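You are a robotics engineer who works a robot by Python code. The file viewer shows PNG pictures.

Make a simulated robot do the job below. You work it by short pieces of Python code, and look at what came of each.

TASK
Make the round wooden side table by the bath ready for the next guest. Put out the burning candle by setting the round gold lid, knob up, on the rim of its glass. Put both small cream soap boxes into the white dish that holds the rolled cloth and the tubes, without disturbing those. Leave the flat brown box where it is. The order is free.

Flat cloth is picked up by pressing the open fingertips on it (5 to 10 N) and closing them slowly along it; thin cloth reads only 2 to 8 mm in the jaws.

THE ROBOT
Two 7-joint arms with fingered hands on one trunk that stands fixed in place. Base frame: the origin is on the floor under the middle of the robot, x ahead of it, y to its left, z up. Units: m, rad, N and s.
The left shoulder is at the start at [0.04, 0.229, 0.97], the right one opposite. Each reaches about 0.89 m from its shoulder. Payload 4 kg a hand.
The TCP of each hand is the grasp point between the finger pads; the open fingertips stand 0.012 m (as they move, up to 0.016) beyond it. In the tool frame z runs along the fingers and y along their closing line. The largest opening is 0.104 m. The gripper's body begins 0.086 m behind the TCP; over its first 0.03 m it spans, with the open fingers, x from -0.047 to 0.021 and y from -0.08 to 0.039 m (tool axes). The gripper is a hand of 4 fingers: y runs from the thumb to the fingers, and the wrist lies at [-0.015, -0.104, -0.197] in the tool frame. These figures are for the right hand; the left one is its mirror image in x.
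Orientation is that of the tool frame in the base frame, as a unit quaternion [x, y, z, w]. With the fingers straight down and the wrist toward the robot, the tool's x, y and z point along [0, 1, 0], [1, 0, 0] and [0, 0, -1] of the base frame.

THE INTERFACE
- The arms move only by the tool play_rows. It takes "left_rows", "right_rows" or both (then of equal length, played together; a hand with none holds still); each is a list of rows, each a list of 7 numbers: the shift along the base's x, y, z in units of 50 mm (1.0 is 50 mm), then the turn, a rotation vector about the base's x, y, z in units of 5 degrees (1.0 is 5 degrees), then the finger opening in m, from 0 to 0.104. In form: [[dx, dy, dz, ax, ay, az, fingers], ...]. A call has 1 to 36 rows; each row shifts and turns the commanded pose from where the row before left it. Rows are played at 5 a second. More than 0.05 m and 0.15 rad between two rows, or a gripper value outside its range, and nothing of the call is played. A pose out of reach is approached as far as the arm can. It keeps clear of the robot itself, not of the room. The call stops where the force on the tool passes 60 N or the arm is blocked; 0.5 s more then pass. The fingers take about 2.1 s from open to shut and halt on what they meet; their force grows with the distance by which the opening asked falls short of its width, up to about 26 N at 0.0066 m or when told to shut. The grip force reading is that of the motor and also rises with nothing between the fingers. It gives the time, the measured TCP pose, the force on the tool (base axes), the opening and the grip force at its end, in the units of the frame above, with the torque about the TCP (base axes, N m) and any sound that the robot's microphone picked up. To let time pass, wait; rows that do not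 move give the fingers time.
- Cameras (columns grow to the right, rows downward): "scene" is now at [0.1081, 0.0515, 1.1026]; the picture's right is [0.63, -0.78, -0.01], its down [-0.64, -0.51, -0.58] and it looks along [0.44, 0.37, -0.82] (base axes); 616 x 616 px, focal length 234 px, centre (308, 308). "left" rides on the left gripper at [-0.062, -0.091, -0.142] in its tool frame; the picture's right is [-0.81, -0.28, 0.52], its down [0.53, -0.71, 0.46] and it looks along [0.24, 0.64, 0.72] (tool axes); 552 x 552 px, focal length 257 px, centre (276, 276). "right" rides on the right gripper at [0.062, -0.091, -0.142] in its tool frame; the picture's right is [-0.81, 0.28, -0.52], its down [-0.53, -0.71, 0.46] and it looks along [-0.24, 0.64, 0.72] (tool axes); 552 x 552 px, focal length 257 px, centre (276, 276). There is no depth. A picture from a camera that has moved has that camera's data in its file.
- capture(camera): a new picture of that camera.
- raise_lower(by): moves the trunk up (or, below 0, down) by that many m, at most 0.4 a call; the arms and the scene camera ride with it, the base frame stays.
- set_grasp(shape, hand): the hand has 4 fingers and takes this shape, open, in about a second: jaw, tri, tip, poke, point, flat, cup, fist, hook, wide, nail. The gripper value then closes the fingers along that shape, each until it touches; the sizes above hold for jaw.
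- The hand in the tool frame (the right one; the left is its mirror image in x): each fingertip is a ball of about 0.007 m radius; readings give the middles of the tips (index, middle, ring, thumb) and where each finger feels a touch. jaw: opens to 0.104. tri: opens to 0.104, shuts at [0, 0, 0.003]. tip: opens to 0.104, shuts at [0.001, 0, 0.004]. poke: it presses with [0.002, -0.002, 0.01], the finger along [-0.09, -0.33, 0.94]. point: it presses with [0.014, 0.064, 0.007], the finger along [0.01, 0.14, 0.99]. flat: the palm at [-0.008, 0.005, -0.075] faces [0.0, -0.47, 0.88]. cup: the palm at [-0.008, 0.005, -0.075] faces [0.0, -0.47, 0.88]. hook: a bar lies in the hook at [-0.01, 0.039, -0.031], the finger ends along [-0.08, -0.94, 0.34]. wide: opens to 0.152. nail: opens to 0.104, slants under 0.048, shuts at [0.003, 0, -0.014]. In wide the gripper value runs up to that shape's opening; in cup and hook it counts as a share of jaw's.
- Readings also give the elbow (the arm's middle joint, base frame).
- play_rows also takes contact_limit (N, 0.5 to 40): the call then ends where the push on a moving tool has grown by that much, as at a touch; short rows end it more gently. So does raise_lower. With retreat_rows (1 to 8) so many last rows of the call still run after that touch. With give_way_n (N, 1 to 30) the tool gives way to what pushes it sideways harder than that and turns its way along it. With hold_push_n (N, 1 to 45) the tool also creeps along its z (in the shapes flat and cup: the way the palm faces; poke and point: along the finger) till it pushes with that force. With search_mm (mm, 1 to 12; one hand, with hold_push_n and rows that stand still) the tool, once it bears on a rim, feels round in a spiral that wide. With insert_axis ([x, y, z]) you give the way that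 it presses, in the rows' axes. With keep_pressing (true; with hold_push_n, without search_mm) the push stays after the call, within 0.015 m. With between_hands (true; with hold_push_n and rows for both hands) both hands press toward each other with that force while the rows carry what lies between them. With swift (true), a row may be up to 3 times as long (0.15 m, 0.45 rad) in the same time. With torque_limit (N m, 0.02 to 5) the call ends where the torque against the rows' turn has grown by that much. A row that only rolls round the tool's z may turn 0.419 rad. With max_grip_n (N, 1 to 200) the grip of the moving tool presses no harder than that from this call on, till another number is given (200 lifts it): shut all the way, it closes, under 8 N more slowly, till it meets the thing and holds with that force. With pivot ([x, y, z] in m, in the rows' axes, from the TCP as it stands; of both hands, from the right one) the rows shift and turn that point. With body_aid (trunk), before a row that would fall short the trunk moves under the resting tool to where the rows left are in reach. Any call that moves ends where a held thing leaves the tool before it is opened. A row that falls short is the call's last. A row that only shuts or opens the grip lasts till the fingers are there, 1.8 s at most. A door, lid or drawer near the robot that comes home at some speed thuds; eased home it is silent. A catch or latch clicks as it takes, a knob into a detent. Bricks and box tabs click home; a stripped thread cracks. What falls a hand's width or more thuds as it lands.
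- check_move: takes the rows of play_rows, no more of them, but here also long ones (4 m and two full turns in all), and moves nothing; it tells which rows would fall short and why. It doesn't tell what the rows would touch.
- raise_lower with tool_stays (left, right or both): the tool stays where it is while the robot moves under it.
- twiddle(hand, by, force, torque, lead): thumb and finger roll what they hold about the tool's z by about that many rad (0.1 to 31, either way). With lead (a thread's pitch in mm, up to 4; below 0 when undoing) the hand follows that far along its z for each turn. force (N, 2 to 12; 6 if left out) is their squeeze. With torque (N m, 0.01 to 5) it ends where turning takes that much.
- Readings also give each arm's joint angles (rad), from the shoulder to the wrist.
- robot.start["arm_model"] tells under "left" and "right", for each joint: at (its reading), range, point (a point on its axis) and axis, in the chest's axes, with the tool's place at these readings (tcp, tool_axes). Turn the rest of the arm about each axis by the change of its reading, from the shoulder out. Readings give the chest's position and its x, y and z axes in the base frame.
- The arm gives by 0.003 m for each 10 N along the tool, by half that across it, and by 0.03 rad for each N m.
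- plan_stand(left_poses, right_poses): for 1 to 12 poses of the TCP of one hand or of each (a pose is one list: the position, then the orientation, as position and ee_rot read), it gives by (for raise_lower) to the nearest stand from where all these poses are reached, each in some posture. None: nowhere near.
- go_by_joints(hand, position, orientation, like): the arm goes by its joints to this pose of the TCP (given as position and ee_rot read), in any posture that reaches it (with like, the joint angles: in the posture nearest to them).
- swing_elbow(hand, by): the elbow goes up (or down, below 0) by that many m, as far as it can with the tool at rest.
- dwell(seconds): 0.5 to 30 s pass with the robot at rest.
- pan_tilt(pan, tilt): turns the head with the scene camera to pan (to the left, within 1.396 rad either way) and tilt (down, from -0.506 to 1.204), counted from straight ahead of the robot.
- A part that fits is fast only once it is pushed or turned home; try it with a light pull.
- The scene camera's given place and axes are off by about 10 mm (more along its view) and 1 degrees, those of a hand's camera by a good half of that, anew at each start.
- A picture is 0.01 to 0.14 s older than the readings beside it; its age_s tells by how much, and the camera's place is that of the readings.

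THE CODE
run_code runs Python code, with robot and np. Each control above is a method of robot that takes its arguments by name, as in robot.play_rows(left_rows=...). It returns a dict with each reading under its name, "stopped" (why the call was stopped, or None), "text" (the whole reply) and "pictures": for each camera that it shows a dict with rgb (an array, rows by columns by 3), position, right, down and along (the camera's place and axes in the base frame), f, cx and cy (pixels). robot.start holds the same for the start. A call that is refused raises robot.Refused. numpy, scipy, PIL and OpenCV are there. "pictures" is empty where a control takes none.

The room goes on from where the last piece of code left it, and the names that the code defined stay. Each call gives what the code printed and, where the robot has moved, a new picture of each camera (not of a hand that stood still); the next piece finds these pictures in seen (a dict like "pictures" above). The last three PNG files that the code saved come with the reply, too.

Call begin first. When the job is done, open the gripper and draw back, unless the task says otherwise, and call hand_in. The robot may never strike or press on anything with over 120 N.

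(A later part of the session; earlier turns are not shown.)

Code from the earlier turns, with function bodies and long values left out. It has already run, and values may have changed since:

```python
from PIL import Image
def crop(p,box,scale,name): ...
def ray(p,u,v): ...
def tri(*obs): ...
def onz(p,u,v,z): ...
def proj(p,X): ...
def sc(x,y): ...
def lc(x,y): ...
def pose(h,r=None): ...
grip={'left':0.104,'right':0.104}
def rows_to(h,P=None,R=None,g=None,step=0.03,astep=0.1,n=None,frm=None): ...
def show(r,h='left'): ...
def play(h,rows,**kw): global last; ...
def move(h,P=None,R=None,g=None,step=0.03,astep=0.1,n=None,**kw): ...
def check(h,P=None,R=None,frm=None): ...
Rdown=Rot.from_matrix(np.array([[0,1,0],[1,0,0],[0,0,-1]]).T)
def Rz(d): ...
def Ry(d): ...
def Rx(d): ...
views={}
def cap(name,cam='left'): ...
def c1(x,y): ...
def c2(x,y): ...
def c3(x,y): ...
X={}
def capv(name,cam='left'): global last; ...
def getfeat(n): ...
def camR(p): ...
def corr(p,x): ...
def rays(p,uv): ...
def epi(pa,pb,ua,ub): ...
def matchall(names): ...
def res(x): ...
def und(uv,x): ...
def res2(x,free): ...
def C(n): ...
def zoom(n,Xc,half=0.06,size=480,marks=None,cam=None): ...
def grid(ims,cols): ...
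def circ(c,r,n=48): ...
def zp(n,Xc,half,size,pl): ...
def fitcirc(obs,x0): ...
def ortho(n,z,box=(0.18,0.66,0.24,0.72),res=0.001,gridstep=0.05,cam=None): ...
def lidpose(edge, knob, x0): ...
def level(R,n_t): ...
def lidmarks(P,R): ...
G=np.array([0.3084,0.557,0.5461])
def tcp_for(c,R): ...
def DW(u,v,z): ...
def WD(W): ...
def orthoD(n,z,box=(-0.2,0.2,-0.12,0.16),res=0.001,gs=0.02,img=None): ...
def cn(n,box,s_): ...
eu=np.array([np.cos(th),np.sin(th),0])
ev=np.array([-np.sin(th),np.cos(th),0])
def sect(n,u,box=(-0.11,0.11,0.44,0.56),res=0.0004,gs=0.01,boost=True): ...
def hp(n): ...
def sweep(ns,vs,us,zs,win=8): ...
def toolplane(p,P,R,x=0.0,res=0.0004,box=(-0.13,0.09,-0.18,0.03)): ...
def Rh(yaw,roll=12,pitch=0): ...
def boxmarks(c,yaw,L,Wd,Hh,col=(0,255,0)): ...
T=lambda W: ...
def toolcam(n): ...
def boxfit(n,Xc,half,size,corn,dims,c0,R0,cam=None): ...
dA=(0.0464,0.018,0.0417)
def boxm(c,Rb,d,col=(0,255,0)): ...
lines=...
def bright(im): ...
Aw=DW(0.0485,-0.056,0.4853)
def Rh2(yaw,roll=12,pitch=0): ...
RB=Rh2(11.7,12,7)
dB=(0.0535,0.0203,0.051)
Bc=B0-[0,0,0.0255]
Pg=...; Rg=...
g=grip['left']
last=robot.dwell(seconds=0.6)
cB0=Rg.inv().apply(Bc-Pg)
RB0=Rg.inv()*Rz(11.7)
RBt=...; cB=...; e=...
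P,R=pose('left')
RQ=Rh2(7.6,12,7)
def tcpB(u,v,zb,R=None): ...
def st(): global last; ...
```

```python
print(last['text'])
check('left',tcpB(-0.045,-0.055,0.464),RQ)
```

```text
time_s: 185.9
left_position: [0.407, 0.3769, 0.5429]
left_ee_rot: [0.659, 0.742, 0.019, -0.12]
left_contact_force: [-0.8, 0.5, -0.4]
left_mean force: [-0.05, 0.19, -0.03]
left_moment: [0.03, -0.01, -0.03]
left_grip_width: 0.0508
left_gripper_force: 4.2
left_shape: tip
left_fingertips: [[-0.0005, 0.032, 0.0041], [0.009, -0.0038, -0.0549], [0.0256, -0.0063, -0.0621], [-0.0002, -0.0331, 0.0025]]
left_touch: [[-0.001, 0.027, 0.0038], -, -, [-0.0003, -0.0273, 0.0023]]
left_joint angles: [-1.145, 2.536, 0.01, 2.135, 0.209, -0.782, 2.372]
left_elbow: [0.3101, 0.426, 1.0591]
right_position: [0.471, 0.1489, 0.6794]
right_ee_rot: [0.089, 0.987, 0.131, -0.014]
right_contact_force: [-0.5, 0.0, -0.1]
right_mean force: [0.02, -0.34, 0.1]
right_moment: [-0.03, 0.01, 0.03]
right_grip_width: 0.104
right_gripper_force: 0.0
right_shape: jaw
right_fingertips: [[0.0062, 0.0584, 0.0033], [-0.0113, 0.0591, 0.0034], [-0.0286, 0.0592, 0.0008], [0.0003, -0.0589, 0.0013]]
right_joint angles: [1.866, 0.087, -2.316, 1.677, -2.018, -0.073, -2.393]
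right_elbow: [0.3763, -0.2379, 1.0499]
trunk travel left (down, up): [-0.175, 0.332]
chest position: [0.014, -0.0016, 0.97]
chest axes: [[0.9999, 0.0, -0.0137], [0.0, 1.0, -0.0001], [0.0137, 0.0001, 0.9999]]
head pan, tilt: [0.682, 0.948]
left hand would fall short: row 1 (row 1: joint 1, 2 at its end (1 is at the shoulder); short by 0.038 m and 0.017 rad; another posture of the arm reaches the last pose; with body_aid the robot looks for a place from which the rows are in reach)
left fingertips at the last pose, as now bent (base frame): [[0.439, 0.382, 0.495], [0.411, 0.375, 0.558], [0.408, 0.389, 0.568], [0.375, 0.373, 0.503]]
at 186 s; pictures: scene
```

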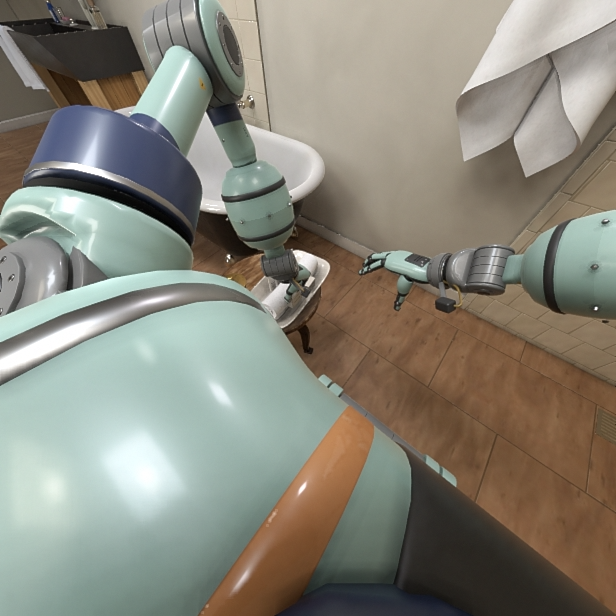

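```python
play('left',[[0,0,0.004/0.05,0,0,0,g]]*3)
P,R=pose('left')
move('left',[P[0],P[1]-0.005,0.66],RQ,step=0.012)
print(last['left_joint angles'])
last=robot.swing_elbow(hand='left',by=-0.2);show(last);print(last['left_joint angles'],last.get('left_touch'));print(last['text'][:300])
check('left',tcpB(-0.045,-0.055,0.464),RQ)
```

```text
t 187.0 stopped None pos [0.4077, 0.3767, 0.5537] rot [0.659, 0.742, 0.019, -0.12] F [-0.2, -0.8, -0.5] w 0.0508 gf 4.1 elbow [0.2951, 0.4412, 1.0644]
t 189.3 stopped None pos [0.4076, 0.3712, 0.6591] rot [0.658, 0.743, 0.024, -0.118] F [0.2, 0.0, -0.7] w 0.0508 gf 4.4 elbow [0.2146, 0.4786, 1.134]
[-0.686, 2.328, 0.002, 2.34, 0.609, -0.794, 1.838]
t 191.1 stopped None pos [0.4074, 0.3707, 0.6589] rot [0.658, 0.743, 0.024, -0.118] F [0.4, 0.0, -0.2] w 0.0508 gf 3.9 elbow [0.133, 0.561, 0.9911]
[-1.086, 1.787, 0.677, 2.342, 0.73, -1.187, 1.269] [[-0.0017, 0.027, 0.0036], None, None, [-0.0006, -0.0273, 0.0019]]
time_s: 191.1
left_position: [0.4074, 0.3707, 0.6589]
left_ee_rot: [0.658, 0.743, 0.024, -0.118]
left_contact_force: [0.4, 0.0, -0.2]
left_moment: [0.04, 0.01, -0.02]
left_grip_width: 0.0508
left_gripper_force: 3.9
left_shape: tip
left_fingertips: [[-0.0005, 0.032, 0.0041], [0.009, -0.0038, -0.0549]
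left hand would fall short: row 4 (row 4: joint 1, 2 at its end (1 is at the shoulder); short by 0.037 m and 0.0 rad; another posture of the arm reaches the last pose; with body_aid the robot looks for a place from which the rows are in reach)
left fingertips at the last pose, as now bent (base frame): [[0.438, 0.382, 0.497], [0.41, 0.375, 0.56], [0.408, 0.389, 0.571], [0.374, 0.374, 0.506]]
at 191 s; pictures: scene, left
```

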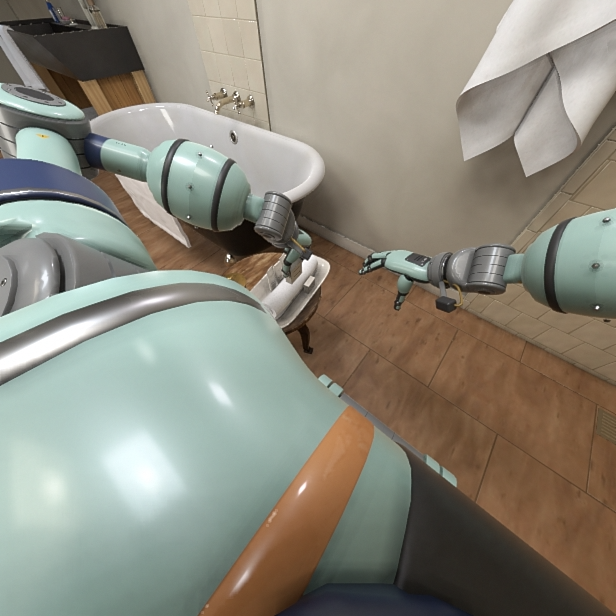

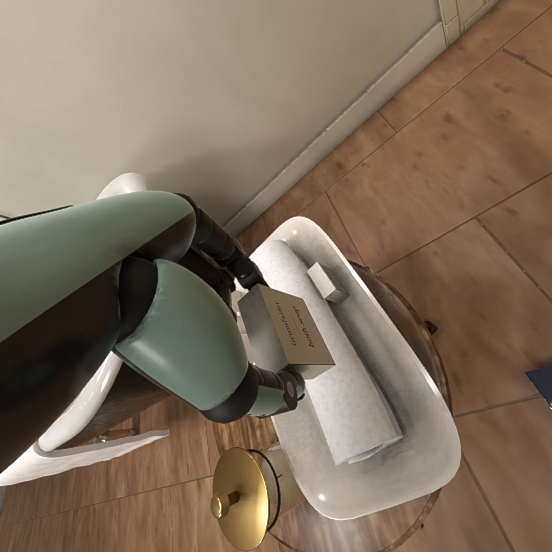

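```python
last=robot.raise_lower(by=-0.10,tool_stays='both');show(last);show(last,'right');print(last['left_joint angles'],last.get('left_touch'),last['chest position'])
check('left',tcpB(-0.045,-0.055,0.46),RQ)
```

```text
t 193.3 stopped None pos [0.4078, 0.3714, 0.6591] rot [0.659, 0.743, 0.024, -0.118] F [0.2, -0.3, -1.1] w 0.0507 gf 3.9 elbow [0.1065, 0.565, 0.8944]
t 193.3 stopped None pos [0.4708, 0.1488, 0.6795] rot [0.089, 0.987, 0.131, -0.014] F [0.9, -0.8, -0.6] w 0.104 gf 0.0 elbow [0.3278, -0.2065, 1.0595]
[-0.866, 1.705, 0.838, 2.393, 1.037, -1.388, 1.054] [[-0.0007, 0.0278, 0.0044], None, None, [0.0001, -0.0269, 0.0025]] [0.0113, 0.0001, 0.8687]
every row is in reach
left fingertips at the last pose, as now bent (base frame): [[0.438, 0.382, 0.493], [0.41, 0.375, 0.556], [0.407, 0.389, 0.567], [0.374, 0.373, 0.502]]
at 193 s; pictures: scene
```

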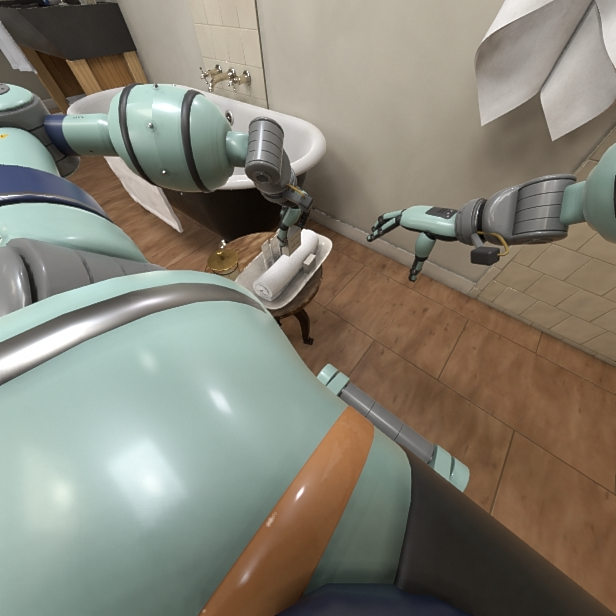

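```python
move('left',tcpB(-0.045,-0.056,0.55),RQ,step=0.012);st()
capv('b8')
move('left',tcpB(-0.045,-0.056,0.52),RQ,step=0.006,contact_limit=2.5);st()
move('left',tcpB(-0.045,-0.056,0.495),RQ,step=0.004,contact_limit=2);st()
move('left',tcpB(-0.045,-0.0553,0.477),RQ,step=0.003,contact_limit=2);st()
capv('b9');capv('rb9','right');print(last['left_joint angles'])
Image.fromarray(np.hstack([bright(zoom('b9',[0,0,0.01],0.05,700,boxm(cB,RBt,dB),cam=toolcam('b9'))[0]),zoom('rb9',DW(-0.02,-0.058,0.53),0.1,700,cam=views['rb9'])[0]])).save('a.png')
Image.fromarray(zoom('b8',DW(-0.02,-0.055,0.5),0.09,700,lines+boxm(Aw,Rz(9.4),dA))[0]).save('b.png')
```

```text
t 195.0 stopped None pos [0.406, 0.3767, 0.5894] rot [0.659, 0.743, 0.024, -0.119] F [-0.5, -0.2, -1.0] w 0.0507 gf 4.1 elbow [0.1199, 0.5603, 0.9049]
F [-0.31, 0.11, -0.23] box [-0.0447 -0.0565  0.5752] bottom 0.5497 [ 0.5416 -0.0102 -2.0743]
t 197.4 stopped None pos [0.4084, 0.3759, 0.5605] rot [0.659, 0.743, 0.024, -0.118] F [0.4, 0.4, -1.6] w 0.0507 gf 4.0 elbow [0.1392, 0.5571, 0.9146]
F [0.18, 0.12, -0.54] box [-0.0444 -0.0564  0.5459] bottom 0.5204 [ 0.5416 -0.0102 -2.0743]
t 199.9 stopped None pos [0.4063, 0.3766, 0.5355] rot [0.659, 0.743, 0.024, -0.118] F [0.3, 0.5, -1.1] w 0.0507 gf 3.8 elbow [0.1566, 0.5493, 0.9184]
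F [-0.25, -0.2, -0.25] box [-0.0464 -0.0557  0.5205] bottom 0.495 [ 0.5416 -0.0102 -2.0743]
t 202.4 stopped None pos [0.4089, 0.3758, 0.5176] rot [0.659, 0.742, 0.018, -0.118] F [0.4, -0.1, -0.6] w 0.0507 gf 3.7 elbow [0.1773, 0.5399, 0.9255]
F [-0.24, -0.21, -0.88] box [-0.0441 -0.0565  0.503 ] bottom 0.4775 [ 0.0972  0.5174 -2.0706]
[-0.951, 1.976, 0.335, 2.274, 0.621, -0.997, 1.504]
at 203 s; pictures: scene, left, a.png, b.png
```

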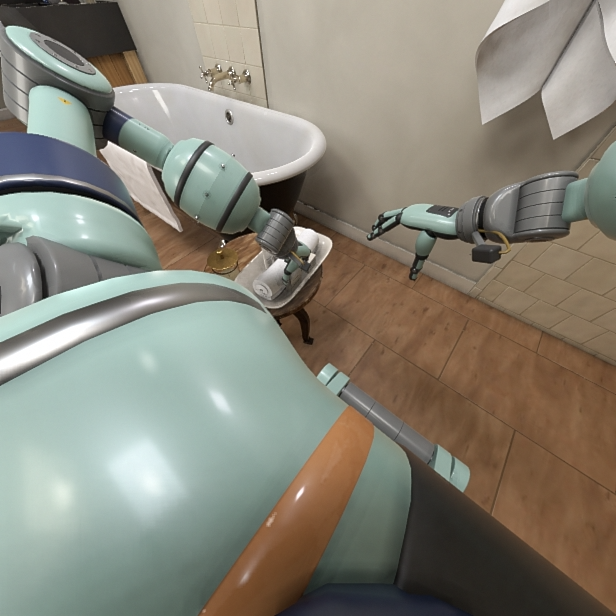

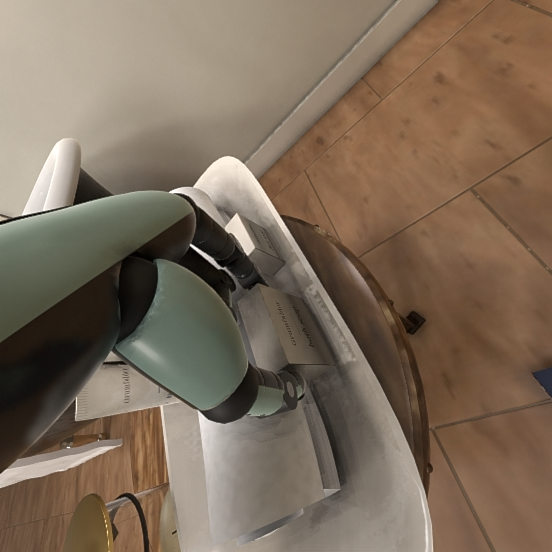

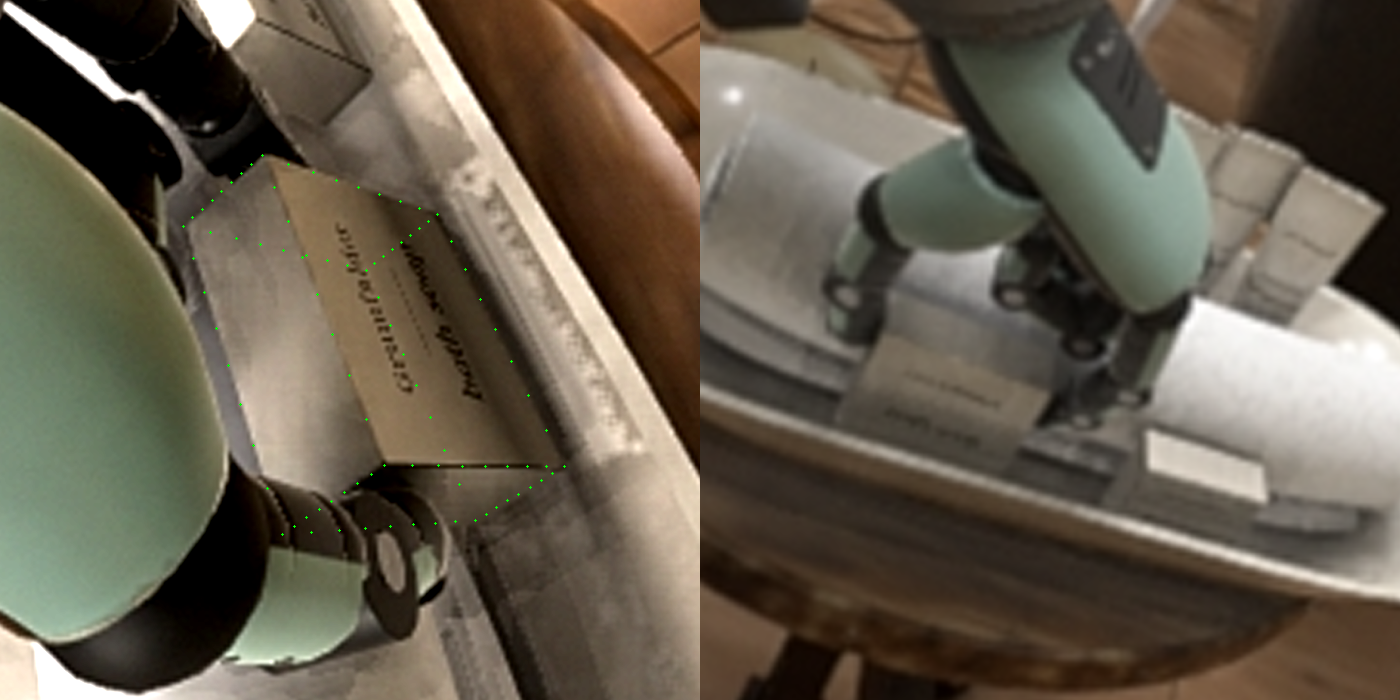

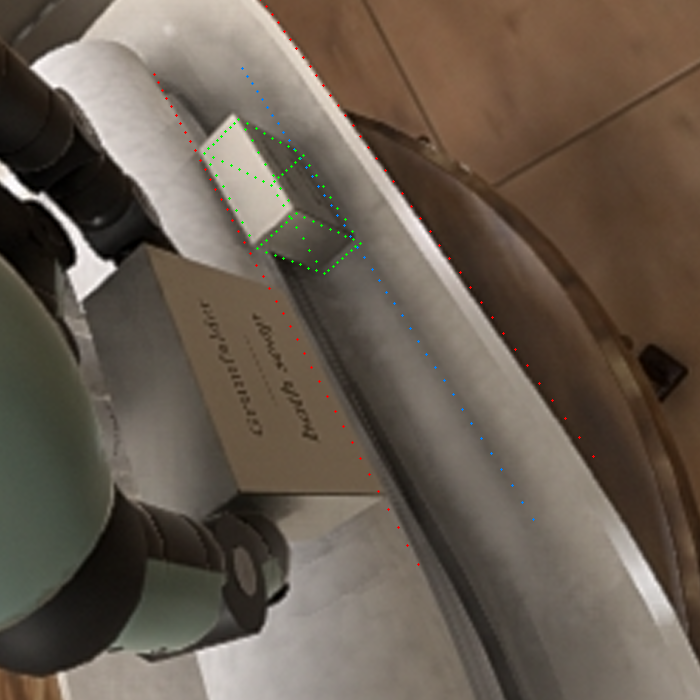

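```python
play('left',[list((0.00025*ev+[0,0,-0.0012])/0.05)+[0,0,0,g]]*7,contact_limit=2);st()
for i in range(7):
    r=robot.play_rows(left_rows=[[0,0,-0.001/0.05,0,0,0,g]]);st()
    if last['left_mean force'][2]>0.4: break
print(last.get('left_touch'))
capv('b10');capv('rb10','right')
Image.fromarray(np.hstack([bright(zoom('b10',[0,0,0.01],0.05,700,boxm(cB,RBt,dB),cam=toolcam('b10'))[0]),zoom('rb10',DW(-0.02,-0.058,0.53),0.1,700,cam=views['rb10'])[0]])).save('a.png')
```

```text
t 204.9 stopped None pos [0.4077, 0.3783, 0.508] rot [0.659, 0.742, 0.018, -0.118] F [-0.8, 1.0, -0.6] w 0.0507 gf 3.7 elbow [0.1795, 0.5401, 0.9214]
F [0.02, -0.17, -0.68] box [-0.0446 -0.054   0.4933] bottom 0.4678 [ 0.0972  0.5174 -2.0706]
F [0.33, 0.27, -0.19] box [-0.0446 -0.0538  0.4936] bottom 0.4681 [ 0.183   0.5922 -2.0677]
F [-0.02, 0.13, 0.14] box [-0.0441 -0.054   0.4918] bottom 0.4663 [ 0.0823  0.3438 -2.0108]
F [0.39, -0.14, 0.0] box [-0.0441 -0.0541  0.4918] bottom 0.4663 [ 0.0823  0.3438 -2.0108]
F [-0.35, -0.21, 1.49] box [-0.0462 -0.0534  0.4917] bottom 0.4662 [ 0.0823  0.3438 -2.0108]
[[-0.0012, 0.0271, 0.0037], None, None, [-0.0004, -0.0273, 0.0019]]
at 211 s; pictures: scene, left, a.png
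```

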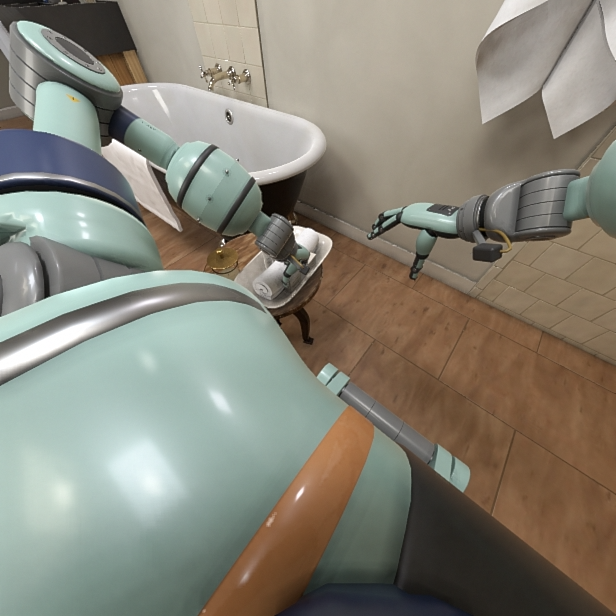

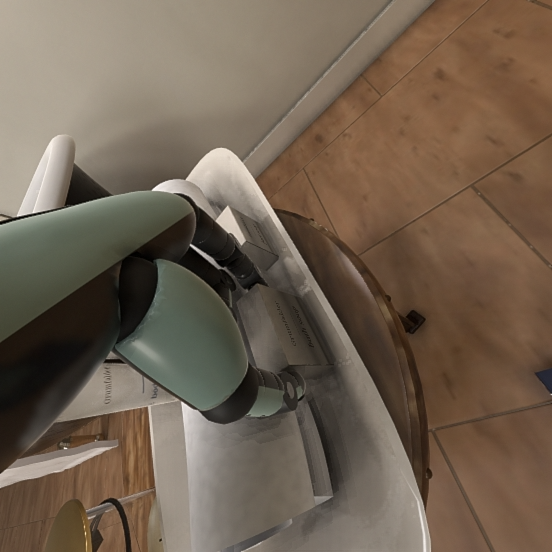

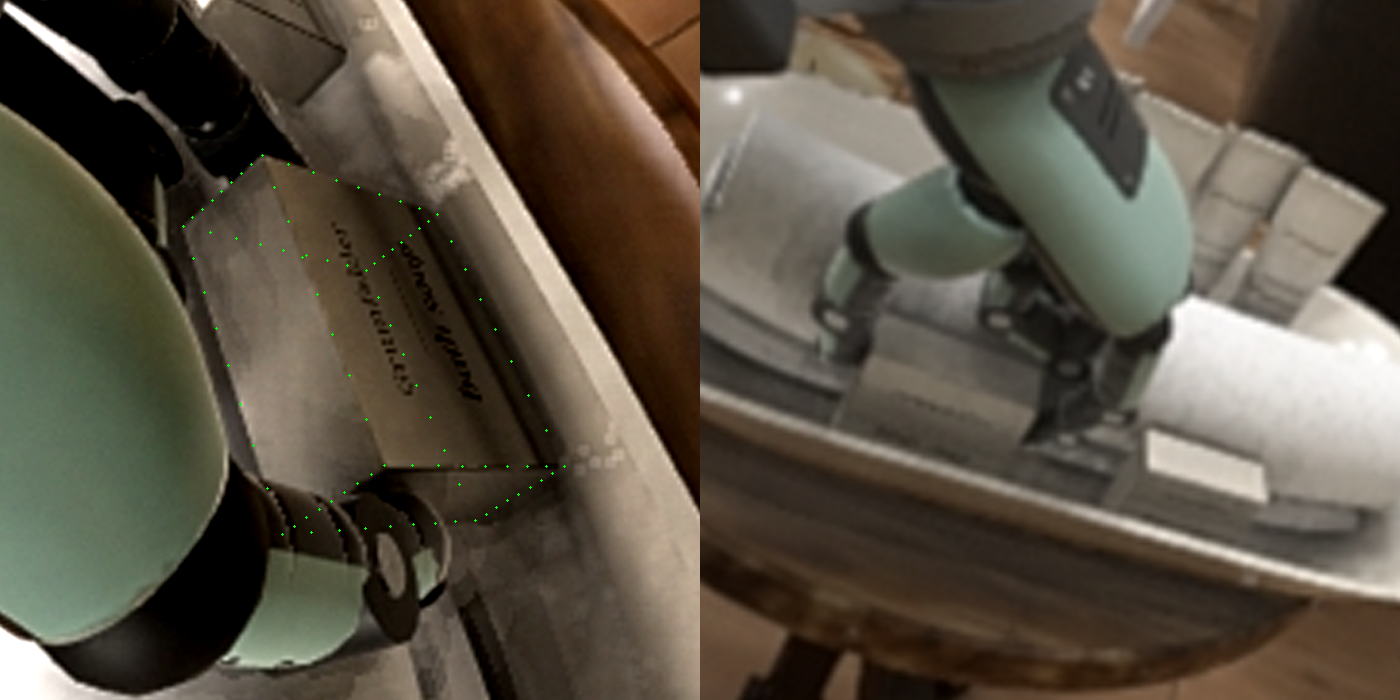

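```python
play('left',[[0,0,0,0,0,0,w] for w in (0.055,0.058,0.062,0.066)])
print(last.get('left_touch'))
play('left',[list((-0.0005*ev+[0,0,0.005])/0.05)+[0,0,0,0.066]]*7)
capv('b11')
move('left',DW(-0.045,-0.06,0.66),RQ,step=0.015)
move('left',DW(-0.03,0.013,0.67),Rh(9.4,0,10),step=0.015);robot.dwell(seconds=1.0);capv('f1');capv('rf1','right')
im=lambda n:np.clip((views[n]['rgb'].astype(float)-70)*1.5,0,255).astype(np.uint8)
Image.fromarray(grid([orthoD(n,0.505,box=(-0.19,0.19,-0.11,0.11),res=0.00045,gs=0.01,img=im(n)) for n in ['t2','f1']],2)).save('b.png')
Image.fromarray(np.hstack([zoom(n,DW(0,0,0.5),0.2,700,cam=views[n])[0] for n in ['ra1','rf1']])).save('a.png')
```

```text
t 212.5 stopped None pos [0.4073, 0.3785, 0.5051] rot [0.659, 0.742, 0.019, -0.119] F [0.4, 0.1, -0.2] w 0.0638 gf 0.1 elbow [0.1846, 0.5373, 0.9271]
None
t 214.3 stopped None pos [0.4082, 0.3752, 0.5407] rot [0.659, 0.742, 0.019, -0.119] F [0.0, -0.9, -0.5] w 0.0639 gf 0.1 elbow [0.1689, 0.5404, 0.9431]
t 217.0 stopped None pos [0.4071, 0.3728, 0.6599] rot [0.66, 0.742, 0.023, -0.117] F [0.2, -1.1, 0.3] w 0.0639 gf 0.1 elbow [0.1087, 0.5477, 0.9802]
t 219.2 stopped None pos [0.4116, 0.4473, 0.6688] rot [0.642, 0.761, -0.064, -0.059] F [0.9, 0.2, 0.3] w 0.0643 gf 0.0 elbow [0.0455, 0.5575, 0.9685]
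at 220 s; pictures: scene, left, b.png, a.png
```

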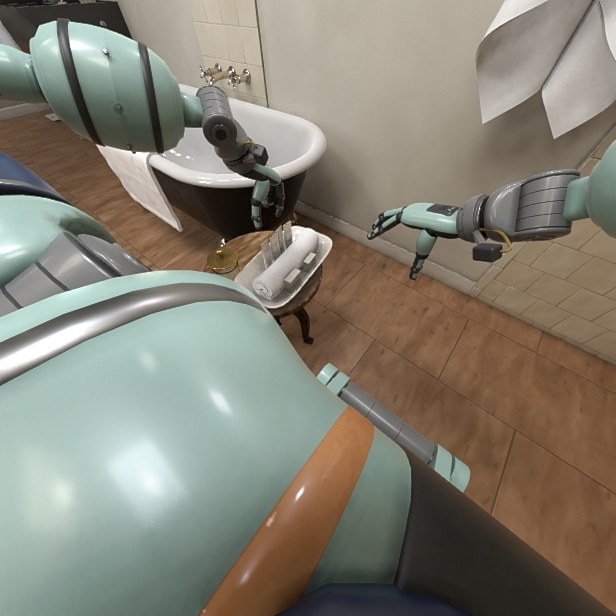

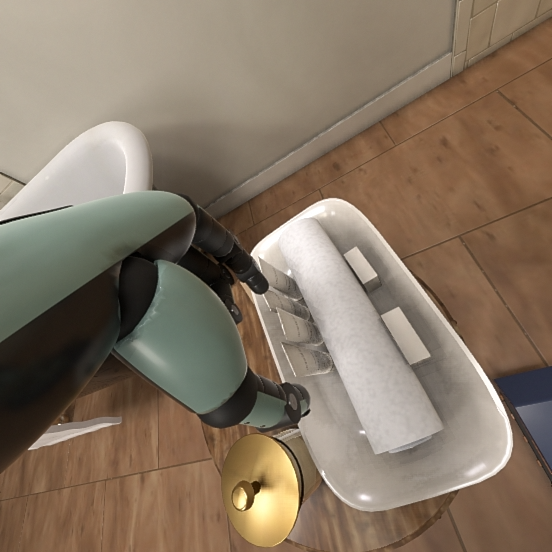

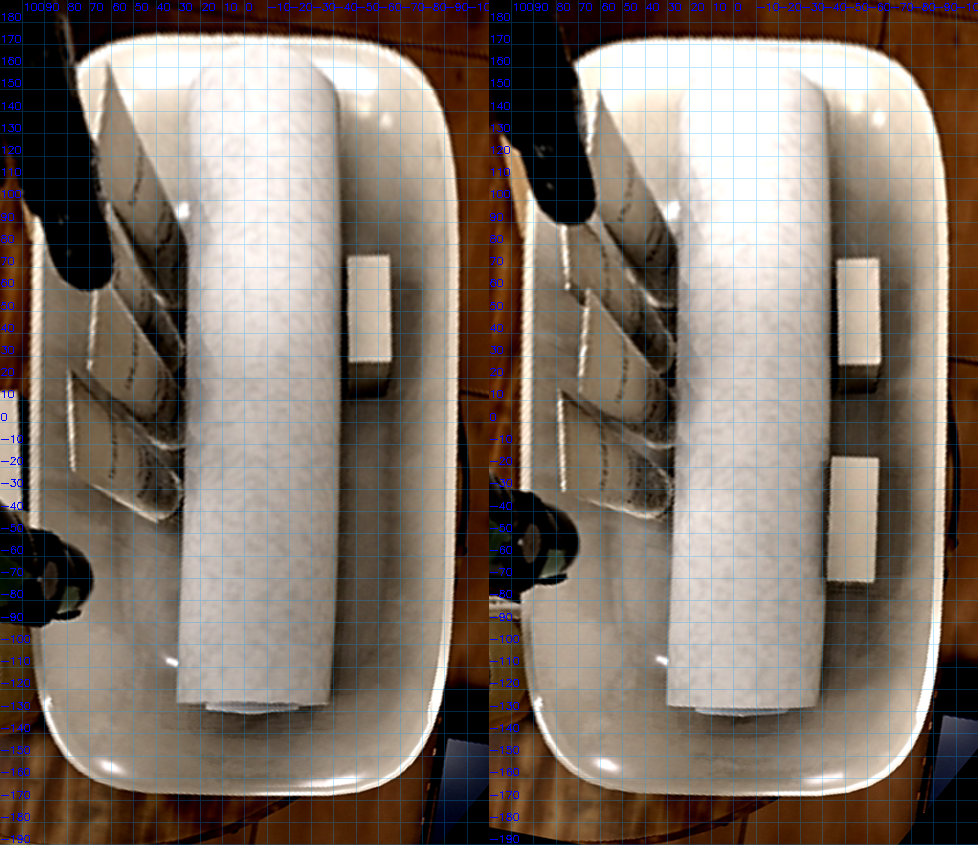

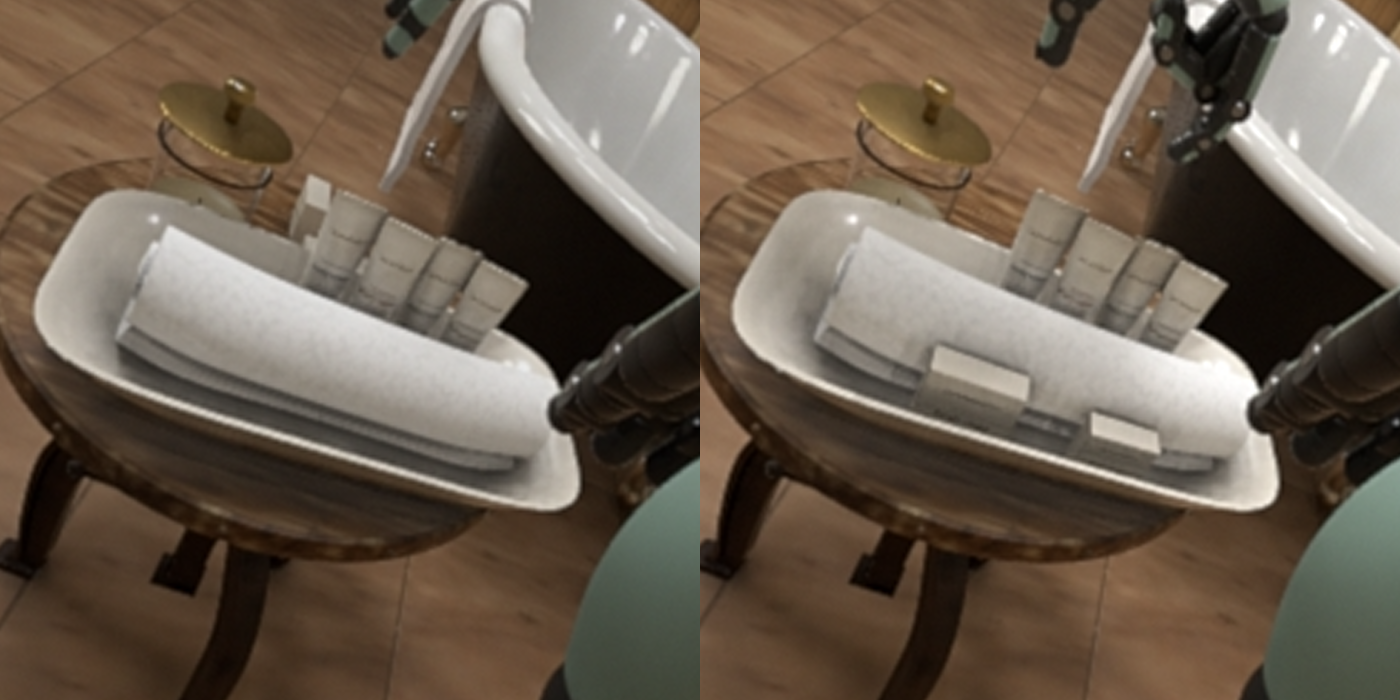

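```python
move('left',[0.40,0.52,0.76],Rdown,step=0.02)
last=robot.set_grasp(shape='jaw',hand='left');grip['left']=0.104
last=robot.raise_lower(by=0.10,tool_stays='left');show(last)
move('left',[0.30,0.64,0.72],Rdown,step=0.02,g=0.104,max_grip_n=200);robot.dwell(seconds=3);capv('f2')
mk=[(circ(G+[0,0,0.0025],0.044),(0,255,0)),(circ(G+[0,0,0.0315],0.008,16),(255,0,0)),(np.array([X[k] for k in ['br1','br2','br3','t4a','t4b','t3a','t1a']]),(255,0,0))]
Image.fromarray(np.hstack([zoom('f2',G,0.06,700,mk)[0],zoom('f2',[0.47,0.52,0.5],0.13,700,mk)[0]])).save('a.png')
move('left',[0.33,0.50,0.82],Rdown,step=0.02)
move('right',[0.44,0.09,0.78],Rx(15)*Rz(80)*Rdown)
robot.dwell(seconds=2);capv('rf2','right')
Image.fromarray(zoom('rf2',G,0.12,700,cam=views['rf2'])[0]).save('b.png')
```

```text
t 221.9 stopped None pos [0.3993, 0.5197, 0.7612] rot [0.707, 0.707, -0.002, 0.003] F [0.0, 0.2, 0.5] w 0.0643 gf 0.2 elbow [-0.0353, 0.5389, 0.9969]
t 224.8 stopped None pos [0.3997, 0.5188, 0.76] rot [0.708, 0.706, -0.003, 0.002] F [-0.5, 0.1, -0.2] w 0.0977 gf 0.1 elbow [-0.0118, 0.5492, 1.0828]
t 227.1 stopped None pos [0.2985, 0.6402, 0.7207] rot [0.707, 0.708, 0.002, 0.001] F [-0.8, 0.5, 0.7] w 0.0977 gf 0.0 elbow [-0.086, 0.5379, 1.0525]
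t 233.7 stopped None pos [0.331, 0.5008, 0.8205] rot [0.707, 0.708, 0.002, 0.0] F [0.1, 0.7, -0.3] w 0.0977 gf 0.1 elbow [-0.0786, 0.4973, 1.1518]
t 234.9 stopped None pos [0.4405, 0.0898, 0.7803] rot [0.087, 0.987, 0.134, -0.01] F [0.1, -0.4, -0.2] w 0.104 gf 0.1 elbow [0.3287, -0.2921, 1.1493]
at 237 s; pictures: scene, right, left, a.png, b.png
```

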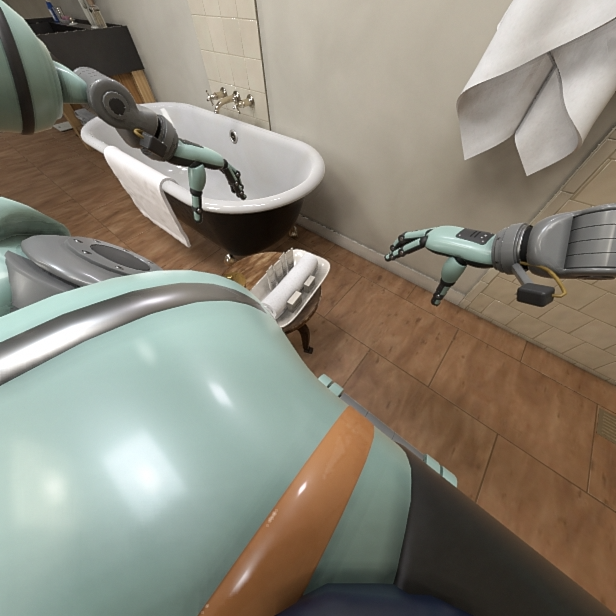

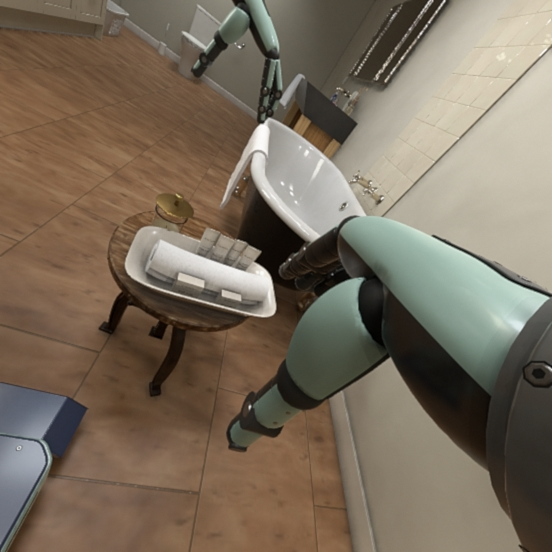

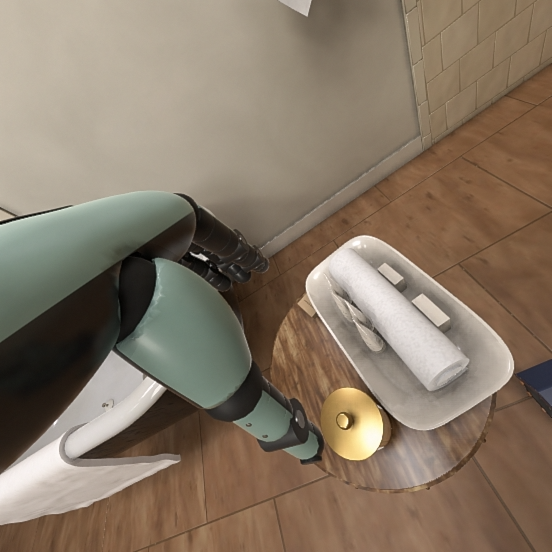

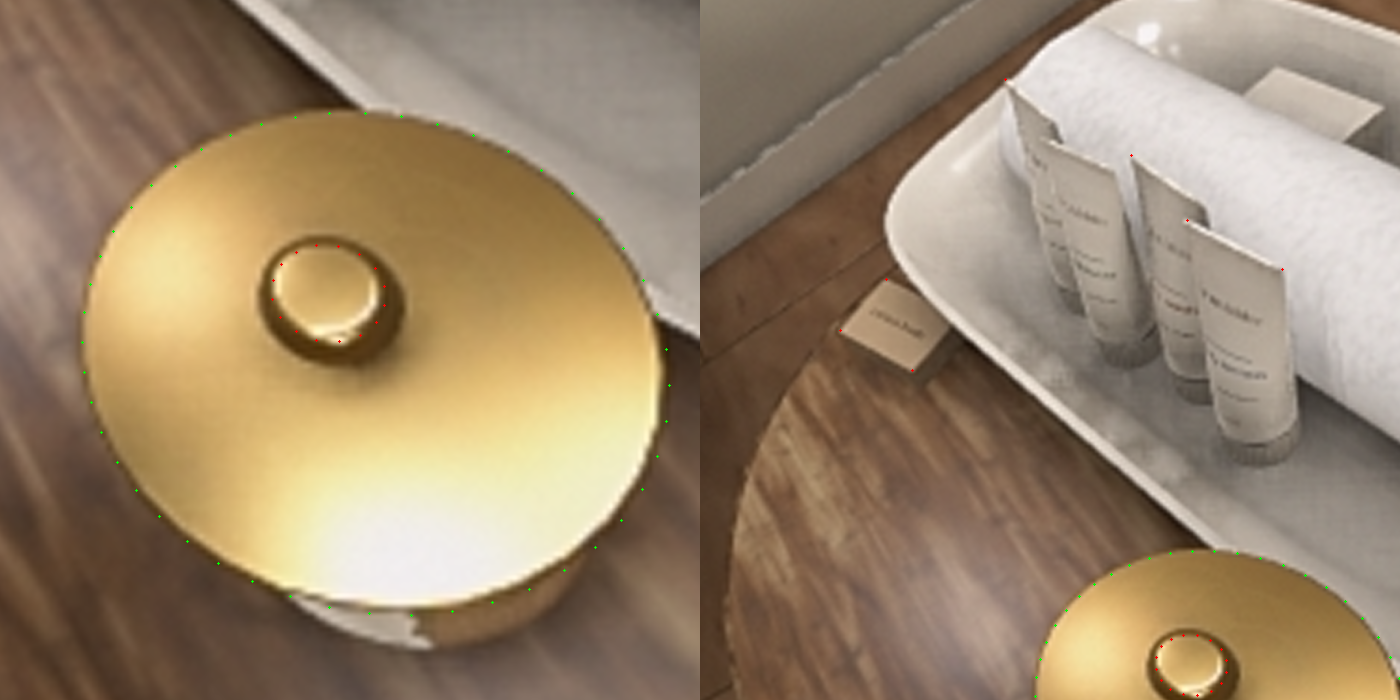

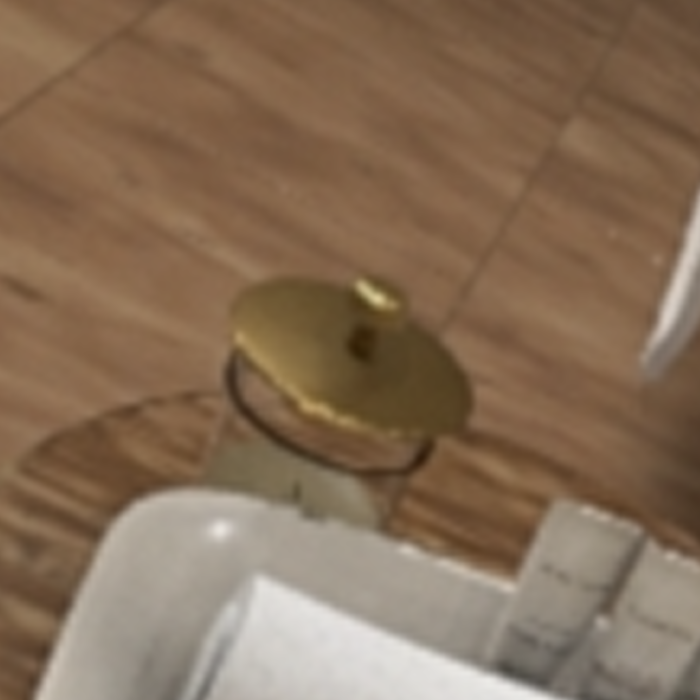

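Request:
hand_in()

```text
Handed in.
```

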